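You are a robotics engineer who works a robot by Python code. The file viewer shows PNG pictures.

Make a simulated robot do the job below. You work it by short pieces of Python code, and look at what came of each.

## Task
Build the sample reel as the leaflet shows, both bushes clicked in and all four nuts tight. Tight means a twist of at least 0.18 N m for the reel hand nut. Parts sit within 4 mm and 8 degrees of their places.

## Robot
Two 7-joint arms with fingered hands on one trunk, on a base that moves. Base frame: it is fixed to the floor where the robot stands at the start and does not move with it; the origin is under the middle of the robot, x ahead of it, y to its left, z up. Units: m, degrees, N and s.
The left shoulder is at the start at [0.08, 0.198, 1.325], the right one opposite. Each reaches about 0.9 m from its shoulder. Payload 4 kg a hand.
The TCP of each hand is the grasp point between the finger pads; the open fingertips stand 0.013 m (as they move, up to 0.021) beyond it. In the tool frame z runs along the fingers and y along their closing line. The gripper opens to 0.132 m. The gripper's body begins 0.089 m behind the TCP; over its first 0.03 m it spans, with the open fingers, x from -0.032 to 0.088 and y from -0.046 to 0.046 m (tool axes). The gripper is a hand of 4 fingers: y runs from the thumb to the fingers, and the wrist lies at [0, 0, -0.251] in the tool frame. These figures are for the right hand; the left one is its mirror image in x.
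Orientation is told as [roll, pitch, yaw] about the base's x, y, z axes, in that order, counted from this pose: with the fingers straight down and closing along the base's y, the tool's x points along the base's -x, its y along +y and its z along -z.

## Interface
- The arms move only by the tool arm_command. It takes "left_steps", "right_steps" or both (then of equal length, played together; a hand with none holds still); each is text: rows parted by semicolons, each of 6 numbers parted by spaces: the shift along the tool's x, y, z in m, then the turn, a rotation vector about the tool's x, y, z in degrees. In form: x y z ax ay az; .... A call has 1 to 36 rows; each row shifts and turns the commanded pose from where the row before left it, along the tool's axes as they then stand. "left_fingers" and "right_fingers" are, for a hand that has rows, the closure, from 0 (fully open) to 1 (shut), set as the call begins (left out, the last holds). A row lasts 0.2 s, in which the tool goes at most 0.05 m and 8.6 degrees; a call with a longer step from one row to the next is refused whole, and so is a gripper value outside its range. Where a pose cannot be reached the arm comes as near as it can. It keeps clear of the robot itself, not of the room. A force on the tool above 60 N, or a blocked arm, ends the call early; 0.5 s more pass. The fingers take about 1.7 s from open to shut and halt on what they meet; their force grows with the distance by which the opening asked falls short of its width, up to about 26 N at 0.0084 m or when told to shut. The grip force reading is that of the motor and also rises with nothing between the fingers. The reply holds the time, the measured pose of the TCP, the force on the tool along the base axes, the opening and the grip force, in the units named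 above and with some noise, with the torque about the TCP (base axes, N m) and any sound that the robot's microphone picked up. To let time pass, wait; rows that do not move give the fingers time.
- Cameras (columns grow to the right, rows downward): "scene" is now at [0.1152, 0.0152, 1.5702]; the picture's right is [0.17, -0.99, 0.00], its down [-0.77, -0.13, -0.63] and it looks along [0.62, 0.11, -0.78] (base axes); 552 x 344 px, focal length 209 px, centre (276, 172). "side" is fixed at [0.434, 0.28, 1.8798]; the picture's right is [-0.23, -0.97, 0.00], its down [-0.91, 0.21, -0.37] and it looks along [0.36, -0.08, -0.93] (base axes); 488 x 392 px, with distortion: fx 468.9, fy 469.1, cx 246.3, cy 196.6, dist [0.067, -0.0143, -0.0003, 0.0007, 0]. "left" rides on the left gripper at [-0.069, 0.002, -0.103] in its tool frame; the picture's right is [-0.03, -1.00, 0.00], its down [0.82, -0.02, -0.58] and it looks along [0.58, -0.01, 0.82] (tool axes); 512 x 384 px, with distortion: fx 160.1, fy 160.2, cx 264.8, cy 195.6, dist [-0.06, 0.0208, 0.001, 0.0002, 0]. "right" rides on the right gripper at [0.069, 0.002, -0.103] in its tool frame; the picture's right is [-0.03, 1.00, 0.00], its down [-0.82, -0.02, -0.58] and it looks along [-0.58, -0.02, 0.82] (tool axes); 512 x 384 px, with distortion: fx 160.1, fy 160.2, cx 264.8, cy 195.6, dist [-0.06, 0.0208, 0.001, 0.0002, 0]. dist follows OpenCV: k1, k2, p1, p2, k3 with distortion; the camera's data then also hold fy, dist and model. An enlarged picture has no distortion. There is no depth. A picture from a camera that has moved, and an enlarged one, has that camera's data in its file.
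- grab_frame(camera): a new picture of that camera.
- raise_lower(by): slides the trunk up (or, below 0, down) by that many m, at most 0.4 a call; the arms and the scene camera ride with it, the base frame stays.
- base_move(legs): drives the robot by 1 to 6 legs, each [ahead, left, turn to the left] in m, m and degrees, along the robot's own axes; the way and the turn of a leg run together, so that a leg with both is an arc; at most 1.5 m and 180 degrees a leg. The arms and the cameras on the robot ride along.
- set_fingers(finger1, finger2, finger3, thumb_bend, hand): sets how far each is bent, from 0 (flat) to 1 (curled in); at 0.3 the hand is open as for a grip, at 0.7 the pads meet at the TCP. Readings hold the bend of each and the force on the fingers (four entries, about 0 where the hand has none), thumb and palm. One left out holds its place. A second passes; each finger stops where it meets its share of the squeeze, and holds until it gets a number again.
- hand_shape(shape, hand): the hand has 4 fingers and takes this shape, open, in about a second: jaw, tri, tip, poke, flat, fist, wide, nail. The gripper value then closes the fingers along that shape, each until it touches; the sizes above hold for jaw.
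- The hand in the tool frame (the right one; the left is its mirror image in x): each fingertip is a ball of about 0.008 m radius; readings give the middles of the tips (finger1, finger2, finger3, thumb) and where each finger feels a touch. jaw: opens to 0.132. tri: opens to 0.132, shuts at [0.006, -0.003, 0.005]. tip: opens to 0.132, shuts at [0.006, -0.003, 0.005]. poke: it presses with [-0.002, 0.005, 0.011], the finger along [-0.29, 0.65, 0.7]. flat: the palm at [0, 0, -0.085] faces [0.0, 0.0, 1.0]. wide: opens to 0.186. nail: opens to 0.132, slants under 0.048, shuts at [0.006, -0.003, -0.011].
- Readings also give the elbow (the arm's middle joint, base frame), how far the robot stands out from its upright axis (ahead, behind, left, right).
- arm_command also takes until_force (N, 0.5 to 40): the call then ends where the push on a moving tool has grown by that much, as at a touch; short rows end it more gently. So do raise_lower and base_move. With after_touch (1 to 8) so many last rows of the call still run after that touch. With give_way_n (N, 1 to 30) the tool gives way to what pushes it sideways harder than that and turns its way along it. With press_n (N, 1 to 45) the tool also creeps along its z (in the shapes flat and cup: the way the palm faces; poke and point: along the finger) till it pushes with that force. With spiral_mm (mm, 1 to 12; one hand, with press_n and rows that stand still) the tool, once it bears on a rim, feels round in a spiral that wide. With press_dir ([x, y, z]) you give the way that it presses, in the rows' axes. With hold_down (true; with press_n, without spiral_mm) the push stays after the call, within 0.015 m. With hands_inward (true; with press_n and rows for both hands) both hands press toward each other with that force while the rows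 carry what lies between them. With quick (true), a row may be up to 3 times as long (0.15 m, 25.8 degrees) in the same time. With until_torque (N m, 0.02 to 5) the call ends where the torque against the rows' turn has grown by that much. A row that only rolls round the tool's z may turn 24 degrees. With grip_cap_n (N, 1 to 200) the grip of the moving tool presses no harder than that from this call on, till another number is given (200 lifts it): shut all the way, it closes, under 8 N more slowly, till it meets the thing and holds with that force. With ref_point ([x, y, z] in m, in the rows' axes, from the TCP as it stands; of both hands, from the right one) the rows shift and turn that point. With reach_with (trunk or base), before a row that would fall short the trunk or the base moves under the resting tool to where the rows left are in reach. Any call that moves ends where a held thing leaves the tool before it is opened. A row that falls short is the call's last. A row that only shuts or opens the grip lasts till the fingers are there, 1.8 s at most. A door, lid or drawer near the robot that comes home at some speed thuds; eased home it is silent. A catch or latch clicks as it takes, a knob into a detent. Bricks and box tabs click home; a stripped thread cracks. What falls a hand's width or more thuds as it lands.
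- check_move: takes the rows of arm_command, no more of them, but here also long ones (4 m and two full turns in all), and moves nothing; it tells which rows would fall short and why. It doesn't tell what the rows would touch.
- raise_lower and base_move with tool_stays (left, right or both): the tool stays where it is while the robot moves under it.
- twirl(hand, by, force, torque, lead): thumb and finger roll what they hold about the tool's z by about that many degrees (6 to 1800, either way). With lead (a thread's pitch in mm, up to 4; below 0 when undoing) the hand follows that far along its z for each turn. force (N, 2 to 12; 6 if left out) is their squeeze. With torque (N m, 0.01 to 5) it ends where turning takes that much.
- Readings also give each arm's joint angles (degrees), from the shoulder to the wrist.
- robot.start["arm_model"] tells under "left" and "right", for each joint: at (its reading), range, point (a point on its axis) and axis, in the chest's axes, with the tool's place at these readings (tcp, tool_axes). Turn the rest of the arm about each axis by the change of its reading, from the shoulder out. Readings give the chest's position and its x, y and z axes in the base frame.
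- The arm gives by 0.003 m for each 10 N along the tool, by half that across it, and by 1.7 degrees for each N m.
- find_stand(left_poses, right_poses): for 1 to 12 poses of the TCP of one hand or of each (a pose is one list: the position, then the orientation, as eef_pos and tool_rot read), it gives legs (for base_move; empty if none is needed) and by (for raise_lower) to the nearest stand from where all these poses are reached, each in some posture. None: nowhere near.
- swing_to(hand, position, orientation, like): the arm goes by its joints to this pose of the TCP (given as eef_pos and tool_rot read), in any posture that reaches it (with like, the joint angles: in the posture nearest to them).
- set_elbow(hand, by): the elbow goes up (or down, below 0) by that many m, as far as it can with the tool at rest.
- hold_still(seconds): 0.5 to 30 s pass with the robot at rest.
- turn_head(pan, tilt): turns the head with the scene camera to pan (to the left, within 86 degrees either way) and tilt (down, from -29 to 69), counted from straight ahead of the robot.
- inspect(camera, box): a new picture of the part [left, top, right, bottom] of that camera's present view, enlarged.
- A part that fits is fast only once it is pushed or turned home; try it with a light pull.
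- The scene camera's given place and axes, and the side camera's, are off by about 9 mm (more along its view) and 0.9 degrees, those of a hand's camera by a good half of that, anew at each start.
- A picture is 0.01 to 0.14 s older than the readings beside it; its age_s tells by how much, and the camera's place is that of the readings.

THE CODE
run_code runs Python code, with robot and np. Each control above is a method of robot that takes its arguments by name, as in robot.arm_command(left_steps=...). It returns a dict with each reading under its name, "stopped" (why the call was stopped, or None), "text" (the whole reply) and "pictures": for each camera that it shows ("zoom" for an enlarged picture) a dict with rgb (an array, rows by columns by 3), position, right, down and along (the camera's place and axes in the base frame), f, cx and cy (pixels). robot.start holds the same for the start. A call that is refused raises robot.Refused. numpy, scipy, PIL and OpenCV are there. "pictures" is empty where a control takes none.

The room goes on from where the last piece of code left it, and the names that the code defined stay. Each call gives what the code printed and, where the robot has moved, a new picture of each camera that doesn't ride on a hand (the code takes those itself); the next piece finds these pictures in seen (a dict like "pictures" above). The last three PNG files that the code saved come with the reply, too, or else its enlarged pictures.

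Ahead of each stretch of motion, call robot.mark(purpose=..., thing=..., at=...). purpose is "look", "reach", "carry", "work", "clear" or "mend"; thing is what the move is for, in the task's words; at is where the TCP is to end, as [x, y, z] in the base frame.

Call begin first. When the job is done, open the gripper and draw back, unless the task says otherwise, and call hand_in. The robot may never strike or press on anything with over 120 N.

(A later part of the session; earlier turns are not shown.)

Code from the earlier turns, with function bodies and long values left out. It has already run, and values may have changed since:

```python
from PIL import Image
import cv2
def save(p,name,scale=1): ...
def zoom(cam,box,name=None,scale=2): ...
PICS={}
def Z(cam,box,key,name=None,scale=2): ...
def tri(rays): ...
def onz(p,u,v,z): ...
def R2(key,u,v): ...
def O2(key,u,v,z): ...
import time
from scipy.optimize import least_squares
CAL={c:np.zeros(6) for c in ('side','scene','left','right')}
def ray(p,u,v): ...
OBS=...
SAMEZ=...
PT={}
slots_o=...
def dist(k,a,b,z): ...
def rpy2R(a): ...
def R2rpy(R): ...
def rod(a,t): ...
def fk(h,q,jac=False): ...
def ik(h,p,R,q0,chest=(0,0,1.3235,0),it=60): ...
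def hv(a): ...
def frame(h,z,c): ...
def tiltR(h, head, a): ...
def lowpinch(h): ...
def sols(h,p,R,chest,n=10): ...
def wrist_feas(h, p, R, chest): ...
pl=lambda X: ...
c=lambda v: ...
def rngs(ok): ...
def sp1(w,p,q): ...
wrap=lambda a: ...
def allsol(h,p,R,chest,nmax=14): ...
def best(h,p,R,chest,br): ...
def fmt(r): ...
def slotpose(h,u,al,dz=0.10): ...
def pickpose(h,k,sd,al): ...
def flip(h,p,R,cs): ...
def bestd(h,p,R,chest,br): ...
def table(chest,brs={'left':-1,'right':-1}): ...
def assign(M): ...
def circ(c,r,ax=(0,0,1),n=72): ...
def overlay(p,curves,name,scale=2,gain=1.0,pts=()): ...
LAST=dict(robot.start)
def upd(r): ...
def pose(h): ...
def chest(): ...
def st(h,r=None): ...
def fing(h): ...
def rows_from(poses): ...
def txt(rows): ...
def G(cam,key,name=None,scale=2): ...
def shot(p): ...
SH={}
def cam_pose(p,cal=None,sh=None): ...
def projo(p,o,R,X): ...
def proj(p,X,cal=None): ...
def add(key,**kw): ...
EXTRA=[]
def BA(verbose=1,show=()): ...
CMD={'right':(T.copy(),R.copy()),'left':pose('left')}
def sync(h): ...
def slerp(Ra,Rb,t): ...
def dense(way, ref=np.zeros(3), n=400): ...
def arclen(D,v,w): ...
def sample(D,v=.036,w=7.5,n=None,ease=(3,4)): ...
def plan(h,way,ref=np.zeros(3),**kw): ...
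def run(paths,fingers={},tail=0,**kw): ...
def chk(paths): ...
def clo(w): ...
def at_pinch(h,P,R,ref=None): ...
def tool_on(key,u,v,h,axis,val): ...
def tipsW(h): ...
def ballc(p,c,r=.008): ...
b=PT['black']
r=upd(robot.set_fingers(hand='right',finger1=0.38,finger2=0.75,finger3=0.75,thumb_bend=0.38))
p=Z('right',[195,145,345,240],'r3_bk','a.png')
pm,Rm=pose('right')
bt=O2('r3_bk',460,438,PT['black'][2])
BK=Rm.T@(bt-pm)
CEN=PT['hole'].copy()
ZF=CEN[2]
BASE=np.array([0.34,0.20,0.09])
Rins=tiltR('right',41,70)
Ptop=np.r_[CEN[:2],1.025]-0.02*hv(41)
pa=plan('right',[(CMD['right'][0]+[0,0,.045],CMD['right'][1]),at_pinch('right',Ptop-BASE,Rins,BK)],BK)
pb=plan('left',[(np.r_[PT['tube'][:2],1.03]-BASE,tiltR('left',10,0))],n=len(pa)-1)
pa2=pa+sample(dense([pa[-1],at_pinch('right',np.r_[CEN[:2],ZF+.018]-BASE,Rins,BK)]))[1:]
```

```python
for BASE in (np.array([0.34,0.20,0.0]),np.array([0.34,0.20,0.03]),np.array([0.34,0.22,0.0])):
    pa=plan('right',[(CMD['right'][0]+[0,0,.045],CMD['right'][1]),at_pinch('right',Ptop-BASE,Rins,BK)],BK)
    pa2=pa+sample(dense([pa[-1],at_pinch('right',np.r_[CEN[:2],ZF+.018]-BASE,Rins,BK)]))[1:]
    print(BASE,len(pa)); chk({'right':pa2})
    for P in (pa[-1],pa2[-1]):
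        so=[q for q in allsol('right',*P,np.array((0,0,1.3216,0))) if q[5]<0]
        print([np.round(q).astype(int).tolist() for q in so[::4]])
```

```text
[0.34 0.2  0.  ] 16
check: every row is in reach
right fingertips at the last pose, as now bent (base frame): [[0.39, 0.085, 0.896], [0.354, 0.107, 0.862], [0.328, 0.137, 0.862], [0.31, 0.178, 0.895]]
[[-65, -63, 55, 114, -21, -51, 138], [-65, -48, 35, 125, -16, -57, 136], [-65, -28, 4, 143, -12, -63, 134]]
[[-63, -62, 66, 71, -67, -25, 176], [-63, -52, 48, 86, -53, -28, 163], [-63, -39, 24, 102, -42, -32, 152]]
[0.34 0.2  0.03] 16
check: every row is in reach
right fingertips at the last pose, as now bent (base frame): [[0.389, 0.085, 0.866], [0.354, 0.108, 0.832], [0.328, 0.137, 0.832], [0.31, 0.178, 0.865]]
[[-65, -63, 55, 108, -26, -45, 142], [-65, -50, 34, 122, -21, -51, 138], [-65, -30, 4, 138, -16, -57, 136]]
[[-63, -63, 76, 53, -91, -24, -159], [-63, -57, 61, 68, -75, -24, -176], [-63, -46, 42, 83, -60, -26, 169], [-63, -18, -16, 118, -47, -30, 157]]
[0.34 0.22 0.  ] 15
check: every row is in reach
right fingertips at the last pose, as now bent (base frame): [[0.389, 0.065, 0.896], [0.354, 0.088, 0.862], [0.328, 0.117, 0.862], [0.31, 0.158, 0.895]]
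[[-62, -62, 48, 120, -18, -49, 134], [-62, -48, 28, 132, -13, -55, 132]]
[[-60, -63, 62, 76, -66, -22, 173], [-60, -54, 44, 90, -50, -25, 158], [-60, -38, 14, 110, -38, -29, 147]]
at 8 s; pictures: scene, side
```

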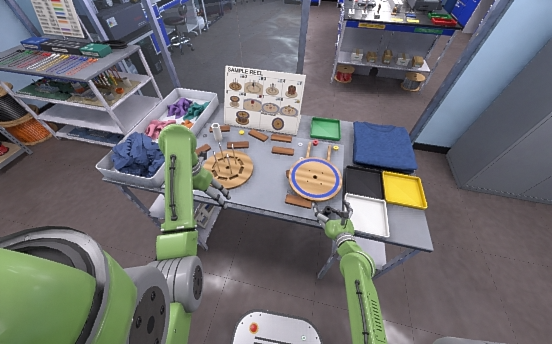

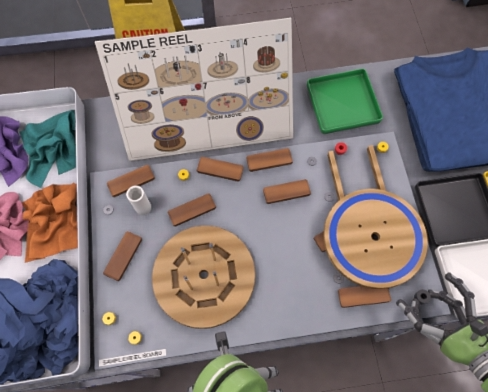

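```python
BASE=np.array([0.34,0.20,0.0])
pa=plan('right',[(CMD['right'][0]+[0,0,.045],CMD['right'][1]),at_pinch('right',Ptop-0.015*hv(41)-BASE,Rins,BK)],BK)
pb=plan('left',[(np.r_[PT['tube'][:2],1.02]-BASE,tiltR('left',10,0))],n=len(pa)-1)
chk({'right':pa,'left':pb})
robot.mark(purpose='carry',thing='black bush',at=(pa[-1][0]+BASE).tolist())
r=run({'right':pa,'left':pb},{'left':clo(.075)}); fing('right')
p=Z('right',[195,145,345,240],'r4_bk','a.png')
G('left','l4','b.png')
```

```text
check: every row is in reach
left fingertips at the last pose, as now bent (base frame): [[0.54, 0.311, 1.015], [0.504, 0.305, 1.015], [0.53, 0.159, 1.015], [0.565, 0.166, 1.015]]
right fingertips at the last pose, as now bent (base frame): [[0.363, 0.062, 1.054], [0.327, 0.084, 1.02], [0.302, 0.114, 1.02], [0.284, 0.155, 1.053]]
right t 12.0 pos [0.3149, 0.0989, 1.0388] rot [-0.2, 69.9, -138.8] F [0.5, 0.4, 0.0] M [0.03, 0.03, -0.02] w 0.1072 gf 6.6 q [-68.6, -64.2, 52.3, 117.5, -24.3, -52.1, 142.9] stopped: None
   err mm [-0.4773 -1.6642  0.444 ] deg [-0.0141  0.1204  0.3879] rows 15
left t 12.0 pos [0.5346, 0.2352, 1.0193] rot [0.2, 0.0, 9.9] F [-0.8, -0.2, -0.6] M [0.0, -0.03, -0.01] w 0.075 gf 0.0 q [4.7, -2.6, 88.1, 29.0, 63.4, -152.1, 158.7] stopped: None
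   err mm [-1.215  -1.1953 -0.7   ] deg [ 0.197   0.0346 -0.1   ] rows 15
TEXT: ["left joints allow a turn about the tool's z of: [340.0, -20.0]", "right joints allow a turn about the tool's z of: [30.0, -310.0]"]
right tips [[0.0177, 0.0613, 0.0048], [-0.0179, 0.02, 0.0051], [-0.018, -0.0188, 0.0052], [0.0178, -0.0619, 0.0052]] ff [0.0, 6.3, 6.3, 0.0, 0.0, 0.0] bend [0.38, 0.63, 0.64, 0.41] [('right_touch', [None, [-0.0182, 0.0144, 0.005], [-0.0182, -0.0147, 0.004], None])]
at 12 s; pictures: scene, side, a.png, b.png
```

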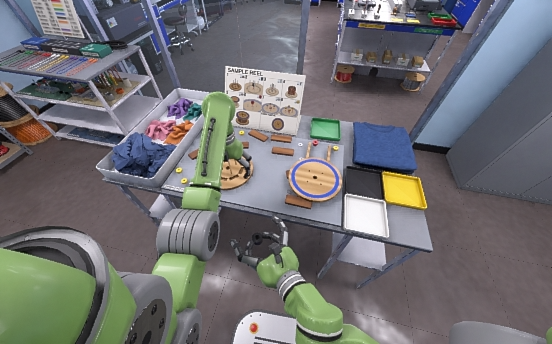

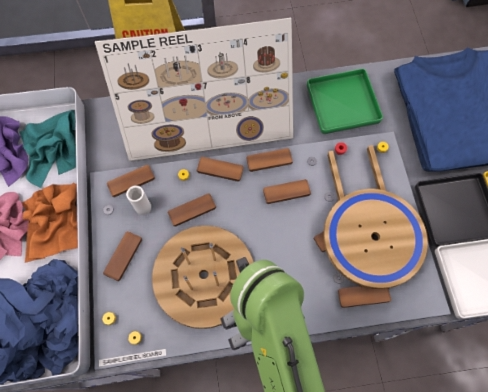

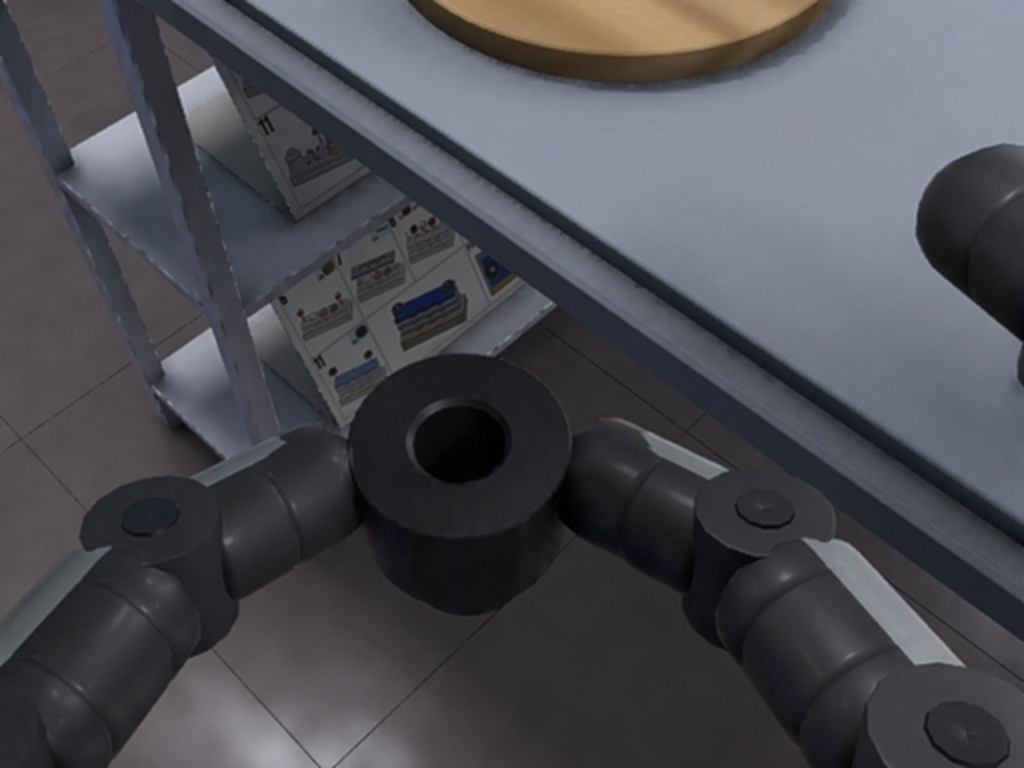

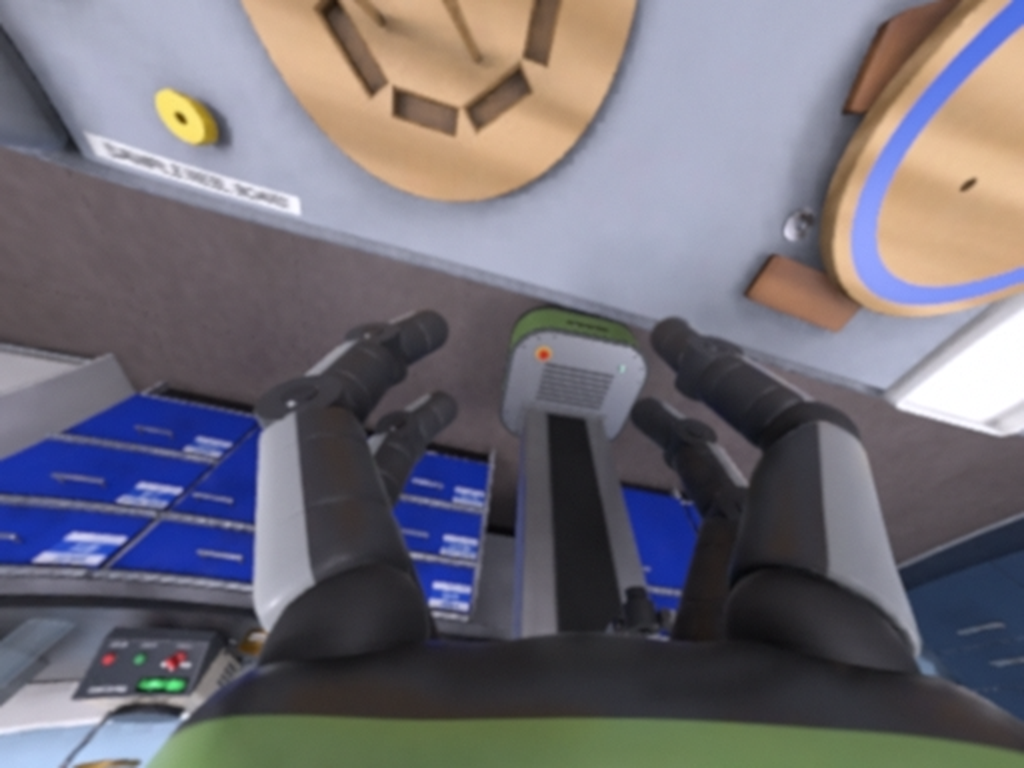

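```python
p=Z('left',[35,0,300,125],'l4_a','a.png')
p=Z('left',[150,140,380,235],'l4_f','b.png')
p=Z('right',[170,50,330,170],'r4_a','c.png')
p=Z('left',[360,60,512,180],'l4_b');save(p,'d.png',2)
```

```text
at 12 s; pictures: b.png, c.png, d.png
```

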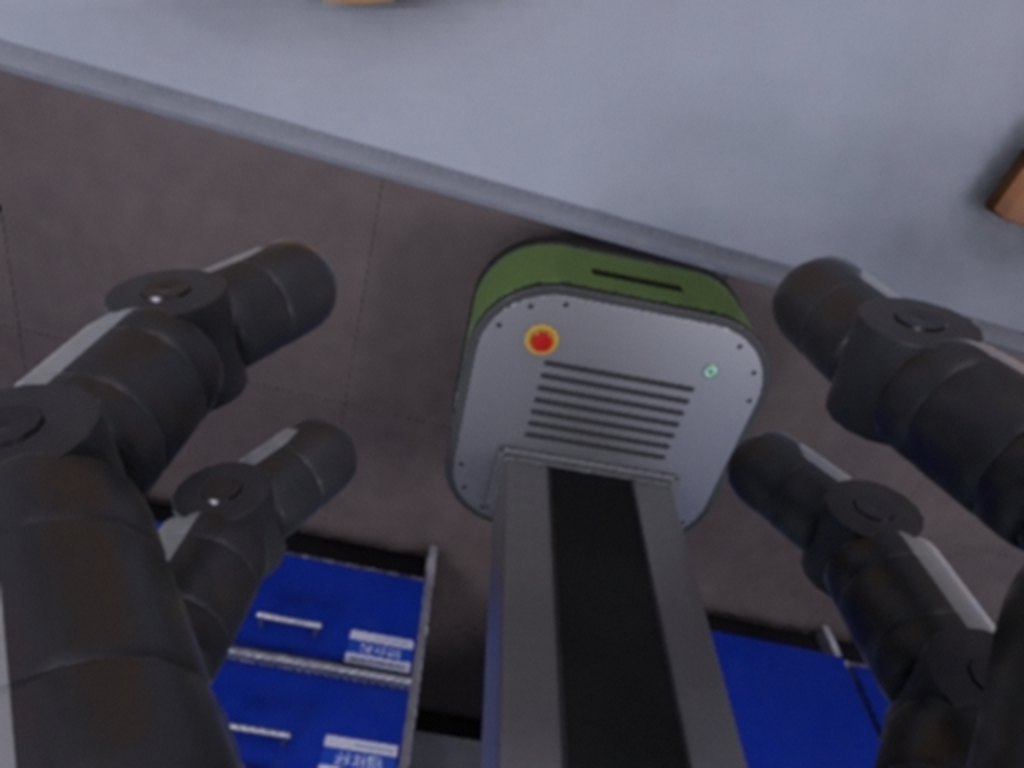

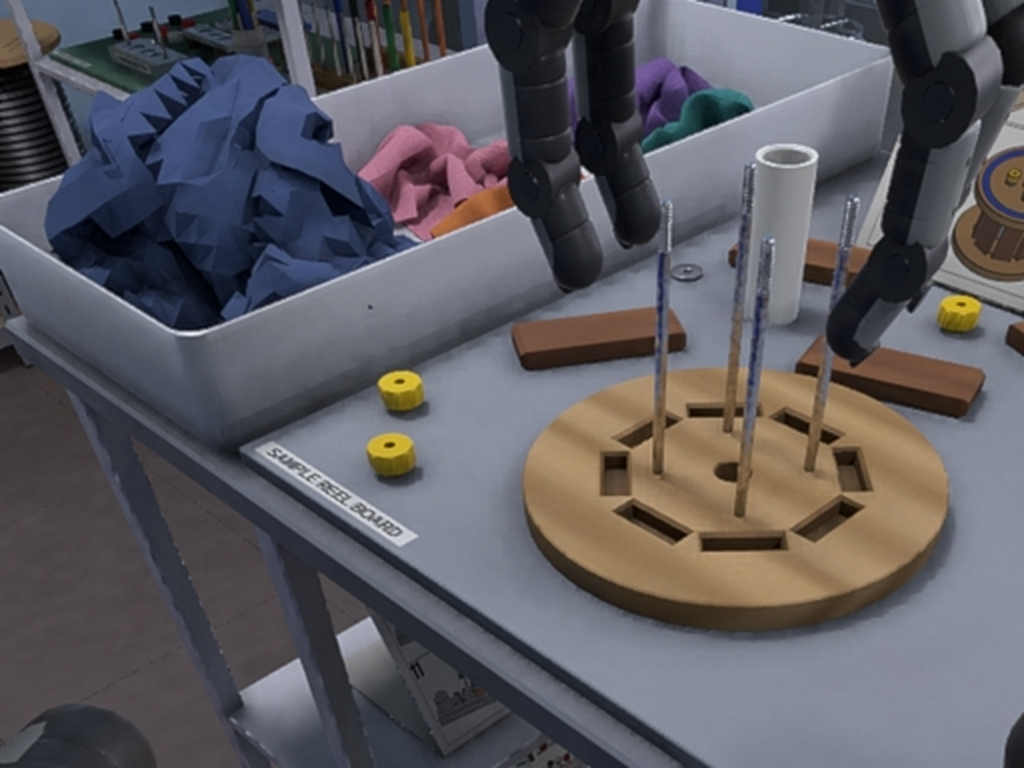

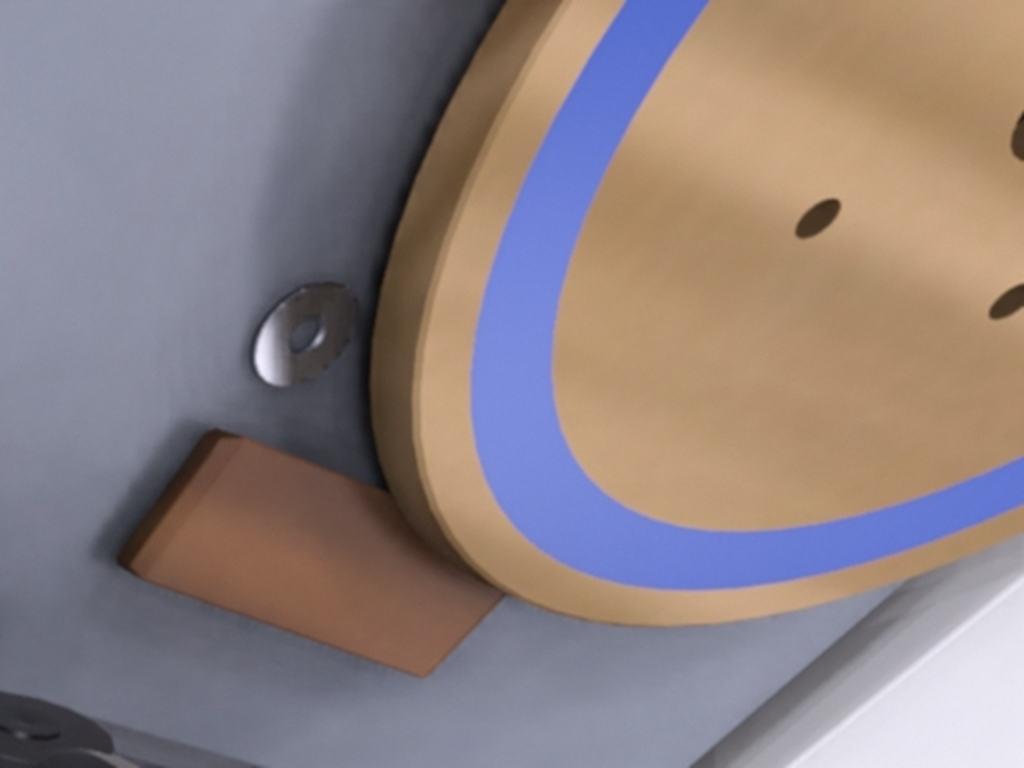

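```python
save(PICS['l4_a'],'a.png',2)
robot.mark(purpose='carry',thing='black bush',at=(CMD['right'][0]+BASE).tolist())
r=upd(robot.base_move(legs=[[0.34,0.20,0]]))
print(r['text'])
G('left','l5','b.png');G('right','r5','c.png')
```

```text
clock: 15.2
left_eef_pos: [0.8816, 0.4357, 1.0193]
left_tool_rot: [0.2, -0.1, 9.6]
left_contact_force: [-0.6, 0.0, 0.3]
left_moment: [0.01, 0.0, -0.02]
left_grip_width: 0.075
left_gripper_force: 0.1
left_shape: jaw
left_bend: [0.47, 0.47, 0.47, 0.47]
left_finger forces: [0.0, 0.1, 0.1, 0.0, 0.0, 0.0]
left_fingertips: [[-0.018, 0.0446, 0.0051], [0.018, 0.0451, 0.0052], [0.0184, -0.0454, 0.0046], [-0.0182, -0.0448, 0.0059]]
left_joint angles: [4.7, -2.8, 88.4, 28.9, 63.5, -152.2, 158.8]
left_elbow: [0.5904, 0.4121, 1.1788]
right_eef_pos: [0.6616, 0.3002, 1.0383]
right_tool_rot: [0.0, 69.8, -139.1]
right_contact_force: [-0.3, 0.5, -0.3]
right_moment: [-0.01, -0.01, -0.01]
right_grip_width: 0.1072
right_gripper_force: 6.6
right_shape: fingers
right_bend: [0.38, 0.63, 0.64, 0.41]
right_finger forces: [0.0, 6.3, 6.2, 0.0, 0.0, 0.0]
right_fingertips: [[0.0177, 0.0613, 0.0048], [-0.0179, 0.02, 0.0051], [-0.018, -0.0188, 0.0052], [0.0178, -0.0619, 0.0052]]
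right_touch: [-, [-0.0179, 0.0142, 0.0052], [-0.0184, -0.0143, 0.0039], -]
right_joint angles: [-68.6, -64.2, 52.2, 117.6, -24.3, -52.1, 142.9]
right_elbow: [0.369, -0.1376, 1.0778]
trunk travel left (down, up): [-0.732, 0.108]
robot x, y, heading: [0.3468, 0.2043, -0.3]
stands out: [0.63, 0.275, 0.311, 0.419]
chest position: [0.3477, 0.2016, 1.3226]
chest axes: [[1.0, -0.0037, -0.0018], [0.0037, 1.0, -0.0002], [0.0018, 0.0002, 1.0]]
head pan, tilt: [9.8, 51.0]
at 15 s; pictures: scene, side, a.png, b.png, c.png
```

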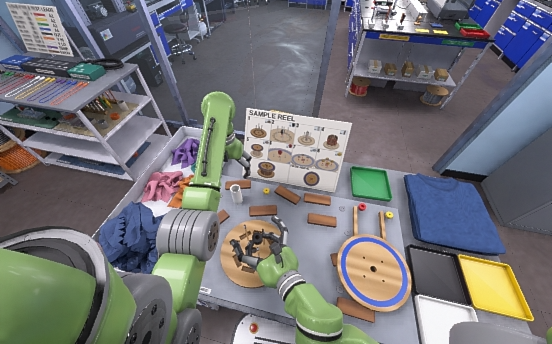

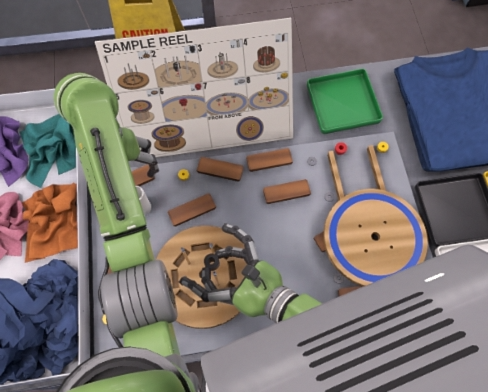

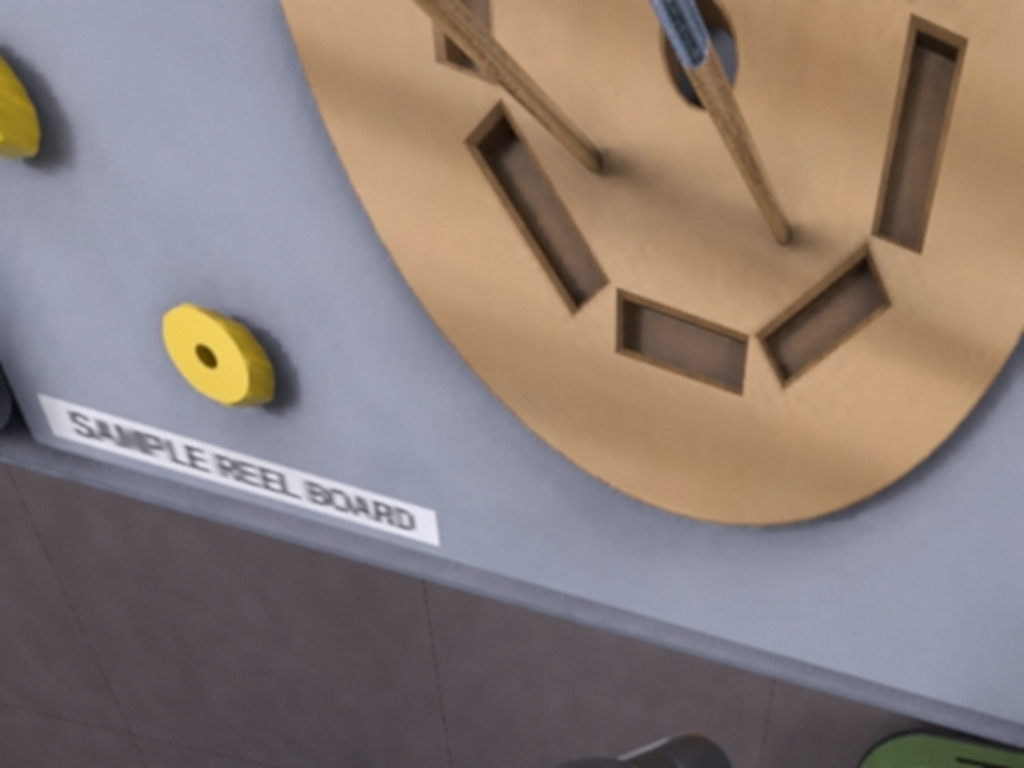

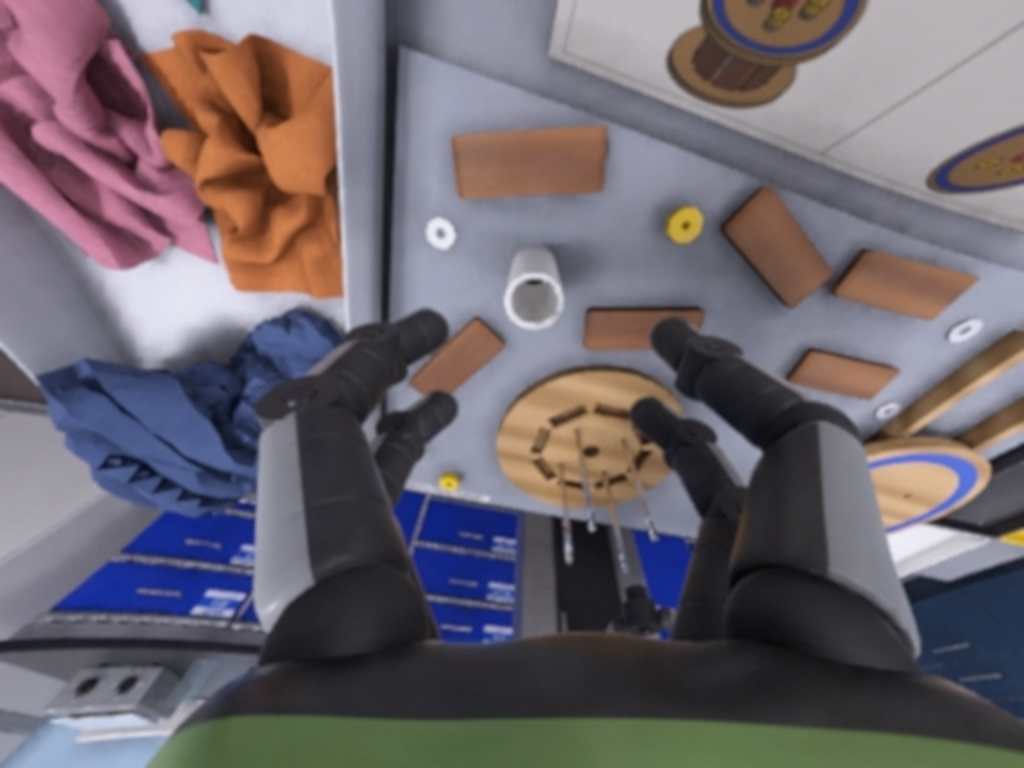

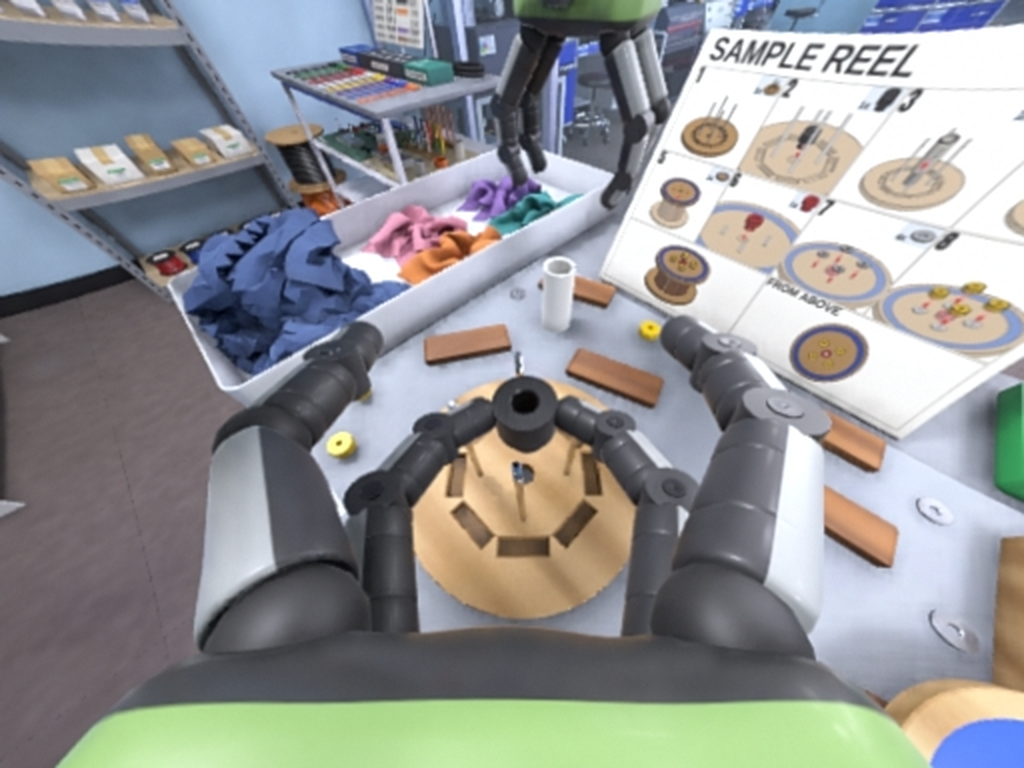

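```python
from scipy.ndimage import map_coordinates, gaussian_filter
for h in CMD: sync(h)
def poly(pts,step=.0012,trim=.0015):
    out=[]
    for a,b in zip(pts[:-1],pts[1:]):
        a=np.array(a,float);b=np.array(b,float);L=np.linalg.norm(b-a); t=np.linspace(trim/L,1-trim/L,max(3,int(L/step)))[:,None]
        out.append(np.stack([a+t*(b-a),np.repeat([(b-a)/L],len(t),0)],1))
    return np.concatenate(out)
def ring(c,r,ax=(0,0,1),n=48):
    P=circ(c,r,ax,n); T=np.roll(P[:-1],-1,0)-np.roll(P[:-1],1,0); return np.stack([P[:-1],T/np.linalg.norm(T,axis=1)[:,None]],1)
def edges(p,S,rad=4,shift=(0,0),sig=.7,pol=0):
    if '_g' not in p: p['_g']=gaussian_filter(np.log(p['rgb'].astype(float)+12),(sig,sig,0))
    uv=proj(p,S[:,0])+shift; t=proj(p,S[:,0]+1e-4*S[:,1])+shift-uv; t/=np.linalg.norm(t,axis=1)[:,None]; n=np.stack([t[:,1],-t[:,0]],1)
    s=np.arange(-rad,rad+.01,.25); H,W=p['_g'].shape[:2]; prof=0
    for k in (-1,0,1):
        q=uv[:,None]+s[None,:,None]*n[:,None]+k*t[:,None]
        prof=prof+np.stack([map_coordinates(p['_g'][...,c],[q[...,1]-.25,q[...,0]-.25],order=1,mode='nearest') for c in range(3)],-1)/3
    d=(prof[:,4:]-prof[:,:-4]); g=np.linalg.norm(d,axis=-1)
    if pol: g=g*(np.sign(d.sum(-1))==pol)
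    ss=s[2:-2]; i=np.argmax(g*np.exp(-.5*(ss/(rad*1.1))**2),1); gm=g[np.arange(len(g)),i]
    w=np.maximum(g-.7*gm[:,None],0)*(np.abs(ss[None]-ss[i][:,None])<1.3); off=(w*ss).sum(1)/(w.sum(1)+1e-9)
    ok=(uv[:,0]>3)&(uv[:,0]<W-4)&(uv[:,1]>3)&(uv[:,1]<H-4)&(gm>.035)&(i>0)&(i<len(ss)-1)
    return uv+off[:,None]*n,n,ok,gm
def fitshift(p,S,rad=6,pol=0):
    sh=np.zeros(2); uv0=proj(p,S[:,0])
    for r_ in (rad,max(3,rad/2),2.5):
        e,n,ok,gm=edges(p,S,r_,sh,pol=pol)
        if ok.sum()<.4*len(S): return None,0
        f=lambda x:((uv0+x-e)*n).sum(1)[ok]
        sh=least_squares(f,sh,loss='cauchy',f_scale=.6).x
    inl=np.abs(f(sh))<.8; N=n[ok][inl]
    if len(N)<5 or np.linalg.eigvalsh(N.T@N)[0]<4: return None,0
    return sh,inl.sum()/len(S)
A0=-4.15
def slotrect(c,u,a=.0163,b=.0429):
    e=hv(u);t=hv(u+90); return [c+e*a/2+t*b/2,c+e*a/2-t*b/2,c-e*a/2-t*b/2,c-e*a/2+t*b/2,c+e*a/2+t*b/2]
def feat(n):
    if n.startswith('slot'):
        u=A0+45*int(n[4]); c=PT.get(n,PT['hole']+.0632*hv(u)); return c,poly(slotrect(c,u))
    c=PT[n]
    if n=='hole': return c,ring(c,.011)
    if n=='tube': return c,ring(c,.0188)
    if n[0]=='w': return c,ring(c,.0118)
    if n[0]=='n': return c,ring(c,.0033,n=24)
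SLOTS=[f'slot{i}' for i in range(8)]
def auto(key,names,rad=8,minq=.55,name=None):
    p=PICS[key]; got={}; cur=[]
    im=cv2.resize(p['rgb'].astype(np.uint8),None,fx=2,fy=2,interpolation=cv2.INTER_CUBIC)
    for n in names:
        c,S=feat(n); sh,q=fitshift(p,S,rad,pol=(POL if n.startswith('slot') else 0))
        if sh is None or q<minq: continue
        uv=(proj(p,c)+sh)*2; OBS[n]=[o for o in OBS.get(n,[]) if o[0]!=key]+[(key,*uv)]; got[n]=(np.round(sh,1).tolist(),round(q,2))
        for a in (proj(p,S[:,0])+sh)*2: cv2.circle(im,(int(round(a[0]-.5)),int(round(a[1]-.5))),1,(0,255,0),-1)
    print(key,got)
    if name: Image.fromarray(im).save(name)
def Zat(cam,pts,key,pad=4,name=None,minw=None):
    g=robot.grab_frame(camera=cam)['pictures'][cam]; g['cam']=cam; H,W=g['rgb'].shape[:2]
    uv=proj(g,np.array(pts)); lo=uv.min(0)-pad; hi=uv.max(0)+pad; c=(lo+hi)/2; sz=np.maximum(hi-lo,np.array([W,H])/6 if minw is None else minw)
    box=[int(max(0,c[0]-sz[0]/2)),int(max(0,c[1]-sz[1]/2)),int(min(W,c[0]+sz[0]/2+1)),int(min(H,c[1]+sz[1]/2+1))]
    return Z(cam,box,key,name)
ringpts=circ(PT['hole'],.078,n=16)
Zat('right',ringpts,'r5_b'); Zat('left',ringpts,'l5_b'); Zat('scene',ringpts,'h5_b')
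POL=0
auto('r5_b',SLOTS,name='a.png'); auto('l5_b',SLOTS,name='b.png'); auto('h5_b',SLOTS,name='c.png')
```

```text
r5_b {'slot0': ([-6.1, -3.9], np.float64(0.57)), 'slot4': ([-5.7, -4.3], np.float64(1.0)), 'slot6': ([-2.3, -2.0], np.float64(0.64))}
l5_b {'slot0': ([-2.9, -4.5], np.float64(0.68)), 'slot1': ([-4.8, -3.8], np.float64(0.62)), 'slot3': ([-5.4, -2.9], np.float64(0.8)), 'slot4': ([-3.3, -1.9], np.float64(0.69)), 'slot5': ([-2.7, -1.5], np.float64(0.85)), 'slot6': ([-0.5, -2.3], np.float64(0.82)), 'slot7': ([4.2, -4.4], np.float64(0.6))}
h5_b {'slot1': ([0.8, -0.8], np.float64(0.58)), 'slot3': ([-1.3, -4.1], np.float64(0.65))}
at 15 s; pictures: a.png, b.png, c.png
```

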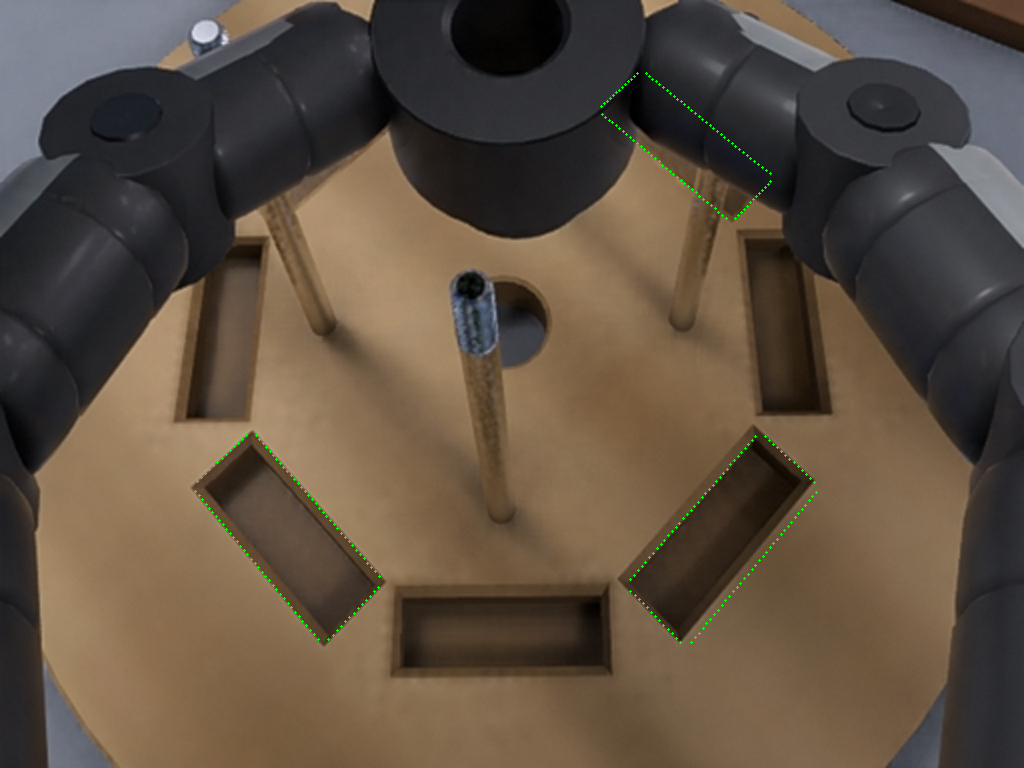

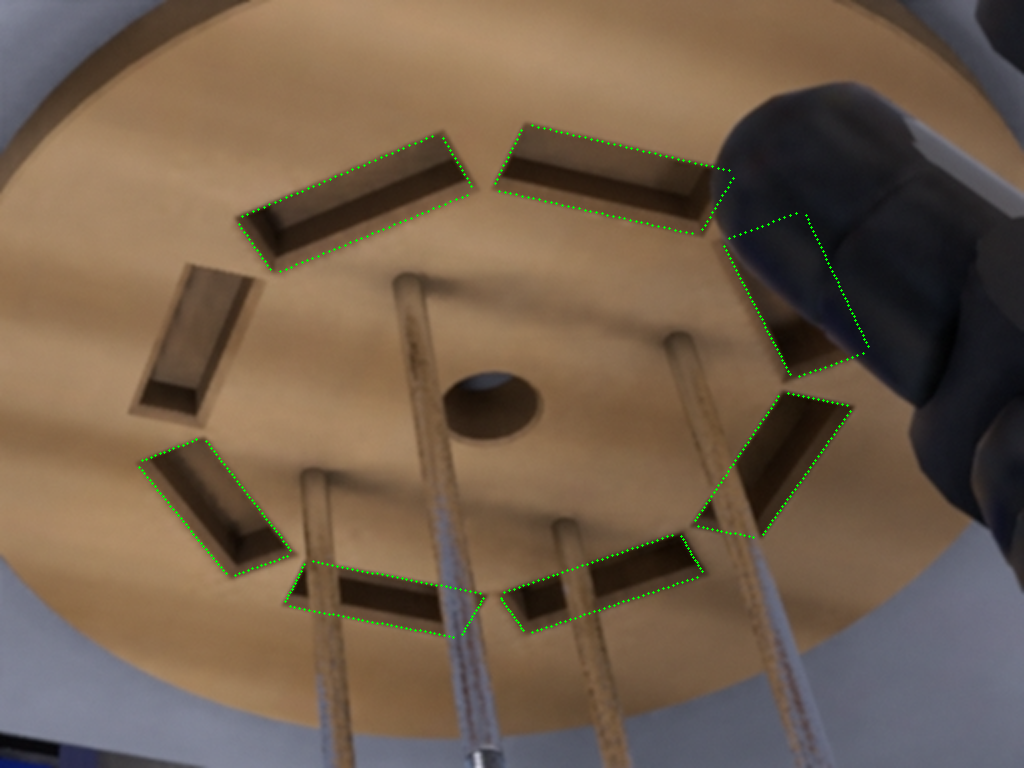

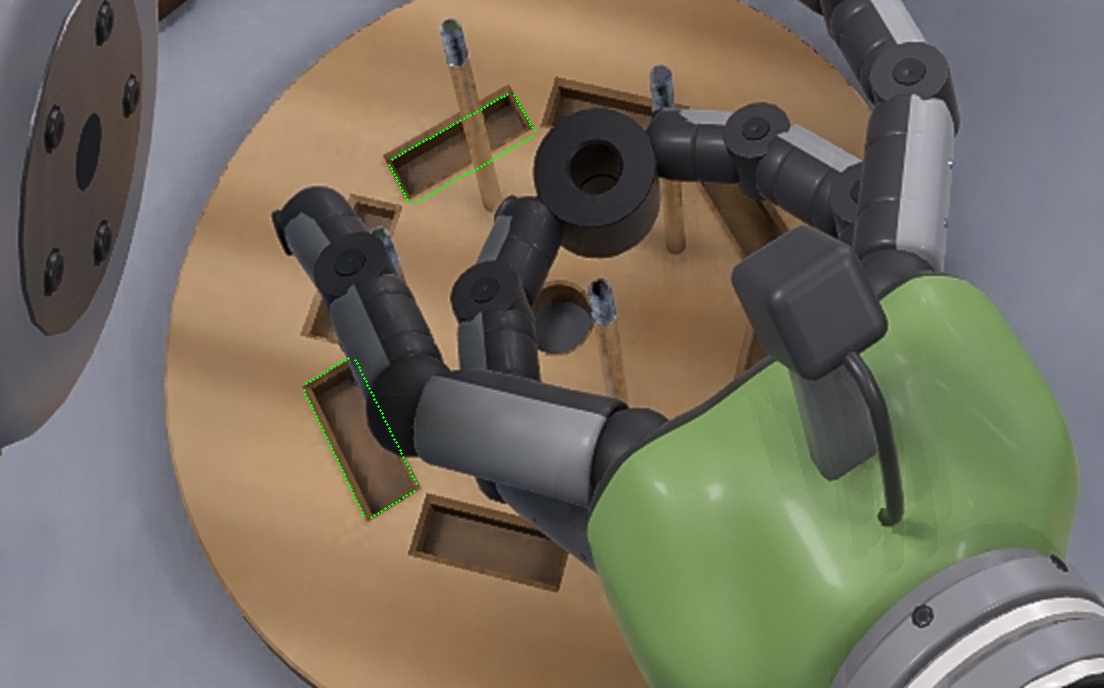

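```python
for n in SLOTS: OBS.pop(n,None)
FP=np.array([*PT['hole'],A0,.0632,.0163,.0429,.0403,.122])
def flpts(F):
    c=F[:3]; D={'hole':c}
    for i in range(8):
        for j,q in enumerate(slotrect(c+F[4]*hv(F[3]+45*i),F[3]+45*i,F[5],F[6])[:4]): D[f'k{i}{j}']=q
    for n,a in zip('ADCB',(45,135,225,315)):
        D[n+'b']=c+F[7]*hv(F[3]+a); D[n+'t']=D[n+'b']+[0,0,F[8]]
    return D
def addk(key,pts,shift=(0,0),store=None):
    D={k:v for k,v in flpts(FP).items() if k[0]=='k'}; U=np.array([proj(PICS[key],v)*2+shift for v in D.values()]); out=[]
    for q in pts:
        d=np.linalg.norm(U-q,axis=1); i=d.argmin(); n=list(D)[i]; out.append((n,int(d[i])))
        (OBS if store is None else store).setdefault(n,[]).append((key,*q))
    print(key,out)
TOOLOBS=[]   # (key,u,v,sign x,sign y,half width,pose)
def tipobs(key,h,uvs,w):
    pm,Rm=POSEAT[key]
    for (sx,sy),uv in uvs.items(): TOOLOBS.append((key,uv,pm+Rm@np.array([sx*.018,sy*w,.005]),Rm[:,1]*sy))
def BA(verbose=1,show=()):
    global FP
    FN=set(flpts(FP)); names=[n for n in OBS if n not in FN and (len(OBS[n])>=2 or any(n in g for g in SAMEZ))]; fn=[n for n in OBS if n in FN]; cams=list(CAL)
    keys=sorted({o[0] for n in names+fn for o in OBS[n]})
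    shots=sorted({shot(PICS[k]) for k in keys if PICS[k]['cam']!='side'})
    init=lambda n: PT[n] if n in PT else (tri([R2(*o) for o in OBS[n]])[0] if len(OBS[n])>1 else O2(*OBS[n][0],.84))
    x0=np.concatenate([CAL[c] for c in cams]+[SH.get(s,np.zeros(6)) for s in shots]+[init(n) for n in names]+[FP*[1,1,1,.01,1,1,1,1,1]])
    n0=24+6*len(shots); al=names+fn; ni={n:i for i,n in enumerate(al)}
    byk={k:([ni[n] for n in al for o in OBS[n] if o[0]==k],np.array([o[1:3] for n in al for o in OBS[n] if o[0]==k],float)) for k in keys}
    cache={}
    def unp(x):
        F=x[-9:]*[1,1,1,100,1,1,1,1,1]; kk=F.tobytes()
        if kk not in cache: D=flpts(F); cache[kk]=np.array([D[n] for n in fn])
        return {c:x[6*i:6*i+6] for i,c in enumerate(cams)},{s:x[24+6*i:30+6*i] for i,s in enumerate(shots)},np.vstack([x[n0:-9].reshape(-1,3),cache[kk]]),F
    def res(x):
        cal,sh,X,F=unp(x); r=[]; P=dict(zip(al,X))
        for k in keys:
            o,R=cam_pose(PICS[k],cal,sh); r.append(((projo(PICS[k],o,R,X[byk[k][0]])*2-byk[k][1])/1.5).ravel())
        for c in cams:
            s=1 if c in('side','scene') else .55
            r+=[cal[c][:3]/(np.radians(.55)*s),cal[c][3:]/(np.array([.005,.005,.008])*s)]
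        for s in shots: r+=[sh[s][:3]/np.radians(.1),sh[s][3:]/.0005]
        for g_ in SAMEZ:
            z=np.array([P[n][2] for n in g_ if n in P]); r.append((z-z.mean())/.0003)
        for k,uv,X_,_ in TOOLOBS:
            o,R=cam_pose(PICS[k],cal,{}); r.append((projo(PICS[k],o,R,X_)*2-uv)/5)
        for f in EXTRA: r.append(np.atleast_1d(f(cal,P)))
        return np.concatenate(r)
    s=least_squares(res,x0,loss='soft_l1',x_scale=1e-3,max_nfev=25); cal,sh,X,FP=unp(s.x)
    CAL.update(cal); PT.update(dict(zip(al,X))); PT.update(flpts(FP)); SH.update(sh)
    if verbose:
        for c in cams: print(c,np.degrees(cal[c][:3]),cal[c][3:]*1e3)
        print('FP',FP)
        print('shots',[(s[0][0],np.round(np.degrees(v[:3]),2).tolist(),np.round(v[3:]*1e3,1).tolist()) for s,v in sh.items()])
        print('tips',[(k,np.round(projo(PICS[k],*cam_pose(PICS[k],cal,{}),X_)*2-uv).tolist()) for k,uv,X_,_ in TOOLOBS])
        for n in al:
            e=[(k,np.round(proj(PICS[k],PT[n])*2-(u,v),1).tolist()) for k,u,v in OBS[n]]
            bad=[a for a in e if np.abs(a[1]).max()>4]
            if verbose>1 or bad or n in show: print(n,PT[n],bad)
addk('s_base',[q for s in slots_o for q in s if q]+[(400,745),(636,708)])
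addk('r5_b',[(191,487),(250,430),(386,580),(325,646),(394,585),(612,584),(612,675),(391,676),(618,581),(753,425),(816,482),(683,643),(736,229),(754,415),(832,414),(175,421),(250,421),(270,236)],(-10,-8))
add('r5_b',Ct=(471,285),Dt=(207,36),Db=(323,326),Bb=(682,321),Cb=(501,513))
addk('l5_b',[(235,217),(443,129),(479,189),(273,274),(525,123),(494,188),(704,236),(186,263),(264,279),(203,427),(129,413),(138,463),(205,435),(295,553),(230,578),(284,604),(486,596),(499,595),(684,533),(706,574),(526,635),(693,524),(783,390),(854,406),(763,538)],(-6,-6))
add('l5_b',hole=(491,408))
addk('h5_b',[(384,157),(510,85),(535,129),(556,77),(303,387),(368,521),(420,491),(426,494),(409,554),(558,591),(402,205),(302,334)],(-3,-6))
add('h5_b',At=(451,27),Bt=(661,73),Ct=(600,285))
addk('l4_a',[(466,141),(500,100),(610,280),(575,314),(616,288),(749,336),(743,395),(615,351),(756,334),(868,241),(892,304),(785,389),(871,234),(912,14),(967,39),(922,253)])
add('l4_a',n4=(206,355),lab1=(38,393),lab2=(435,510),lab3=(440,546),lab4=(55,435),Db=(596,162),Cb=(783,235))
add('l4_b',w4=(308,333),NL=(818,218))
add('r4_a',n3=(399,381),n4=(389,445),w1=(686,270),n1=(959,303),tube=(786,155),At=(750,166),Bt=(853,199),Ct=(768,241),Dt=(668,204),lab1=(272,442),lab2=(418,536),lab3=(400,546),lab4=(254,450))
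POSEAT={'l4_f':(np.array([0.5346,0.2352,1.0193]),rpy2R([0.2,0.0,9.9])),'r2_bk':(np.array([0.5308,-0.1249,0.877]),rpy2R([0.0,70.2,-164.9]))}
tipobs('r2_bk','right',{(1,1):(753,222),(1,-1):(143,234),(-1,1):(717,480),(-1,-1):(201,485)},.0335)
tipobs('l4_f','left',{(-1,1):(284,291),(-1,-1):(825,304),(1,1):(315,461),(1,-1):(770,471)},.045)
t0=time.time();BA(1,show=('hole','tube','lab1','black'));print(time.time()-t0)
```

```text
s_base [('k00', 2), ('k01', 3), ('k02', 1), ('k03', 2), ('k70', 2), ('k71', 2), ('k72', 3), ('k63', 1), ('k60', 3), ('k61', 2), ('k62', 1), ('k53', 4), ('k50', 3), ('k51', 2), ('k52', 2), ('k32', 2), ('k33', 4), ('k31', 0), ('k21', 1), ('k22', 1), ('k23', 2), ('k20', 2), ('k11', 2), ('k12', 1), ('k13', 1), ('k10', 2), ('k42', 1), ('k43', 3)]
r5_b [('k41', 2), ('k42', 3), ('k43', 2), ('k40', 0), ('k52', 3), ('k53', 4), ('k50', 2), ('k51', 2), ('k62', 1), ('k63', 3), ('k60', 1), ('k61', 2), ('k73', 3), ('k72', 4), ('k71', 2), ('k30', 0), ('k33', 0), ('k32', 0)]
l5_b [('k10', 5), ('k11', 5), ('k12', 4), ('k13', 4), ('k00', 4), ('k03', 4), ('k02', 5), ('k21', 5), ('k22', 6), ('k23', 4), ('k20', 3), ('k31', 2), ('k32', 3), ('k33', 3), ('k30', 4), ('k41', 0), ('k43', 3), ('k52', 3), ('k53', 6), ('k50', 2), ('k51', 3), ('k62', 5), ('k63', 5), ('k60', 5), ('k61', 7)]
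h5_b [('k10', 1), ('k11', 3), ('k12', 3), ('k00', 3), ('k31', 2), ('k30', 2), ('k33', 1), ('k42', 2), ('k41', 3), ('k40', 5), ('k22', 3), ('k20', 3)]
l4_a [('k31', 6), ('k32', 4), ('k33', 4), ('k30', 5), ('k42', 3), ('k43', 3), ('k40', 4), ('k41', 4), ('k52', 3), ('k62', 2), ('k50', 5), ('k51', 4), ('k62', 5), ('k63', 8), ('k60', 8), ('k61', 6)]
side [ 0.7532 -0.4417 -0.4147] [-1.0821  0.8429 -3.2879]
scene [0.3521 0.8549 0.1327] [ -7.0752   0.3879 -14.6526]
left [ 0.1382 -0.1054 -0.4708] [-6.0259  1.1151  1.4647]
right [ 0.0914  0.2164 -0.388 ] [ 2.5465 -0.2237 -0.5279]
FP [ 0.6836  0.3281  0.8482 -3.8983  0.0638  0.0164  0.0435  0.0409  0.1236]
shots [('l', [0.07, -0.0, 0.04], [-0.1, -0.4, -0.1]), ('l', [0.04, -0.01, -0.03], [-0.0, 0.1, -0.4]), ('l', [-0.05, 0.01, -0.05], [0.1, -0.1, 0.2]), ('r', [-0.03, 0.05, 0.01], [-0.1, 0.1, -0.2]), ('r', [0.07, -0.05, 0.02], [-0.3, -0.7, -0.0]), ('r', [-0.05, 0.01, -0.02], [0.1, -0.0, 0.4]), ('r', [0.03, -0.06, -0.07], [-0.6, -0.2, -0.0]), ('r', [0.05, 0.0, 0.02], [0.0, -0.0, -0.3]), ('s', [0.01, 0.02, 0.02], [0.0, -0.0, -0.0]), ('s', [0.0, 0.03, -0.02], [0.0, -0.1, 0.0]), ('s', [-0.0, -0.03, 0.0], [-0.1, 0.2, -0.1])]
tips [('r2_bk', [0.0, 3.0]), ('r2_bk', [7.0, 3.0]), ('r2_bk', [0.0, -2.0]), ('r2_bk', [3.0, 2.0]), ('l4_f', [3.0, 2.0]), ('l4_f', [-4.0, 5.0]), ('l4_f', [1.0, -0.0]), ('l4_f', [-1.0, 2.0])]
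tube [0.8771 0.4397 0.9208] []
black [ 0.5327 -0.1246  0.8631] []
s4a [0.954  0.1661 0.8425] [('h_2', [4.9, 0.4])]
lab1 [0.5581 0.5754 0.8319] []
hole [0.6836 0.3281 0.8482] []
k62 [0.6581 0.274  0.8482] [('l4_a', [3.5, -6.7])]
5.981990814208984
at 15 s; pictures: none, as the robot has not moved
```

```python
OBS['k62']=[o for o in OBS['k62'] if not(o[0]=='l4_a' and o[1]==868)]
p=Z('left',[190,50,370,185],'l5_t','a.png')
p=Z('left',[350,85,512,225],'l5_r','b.png')
p=Z('right',[205,115,345,215],'r5_t','c.png')
```

```text
at 15 s; pictures: a.png, b.png, c.png
```

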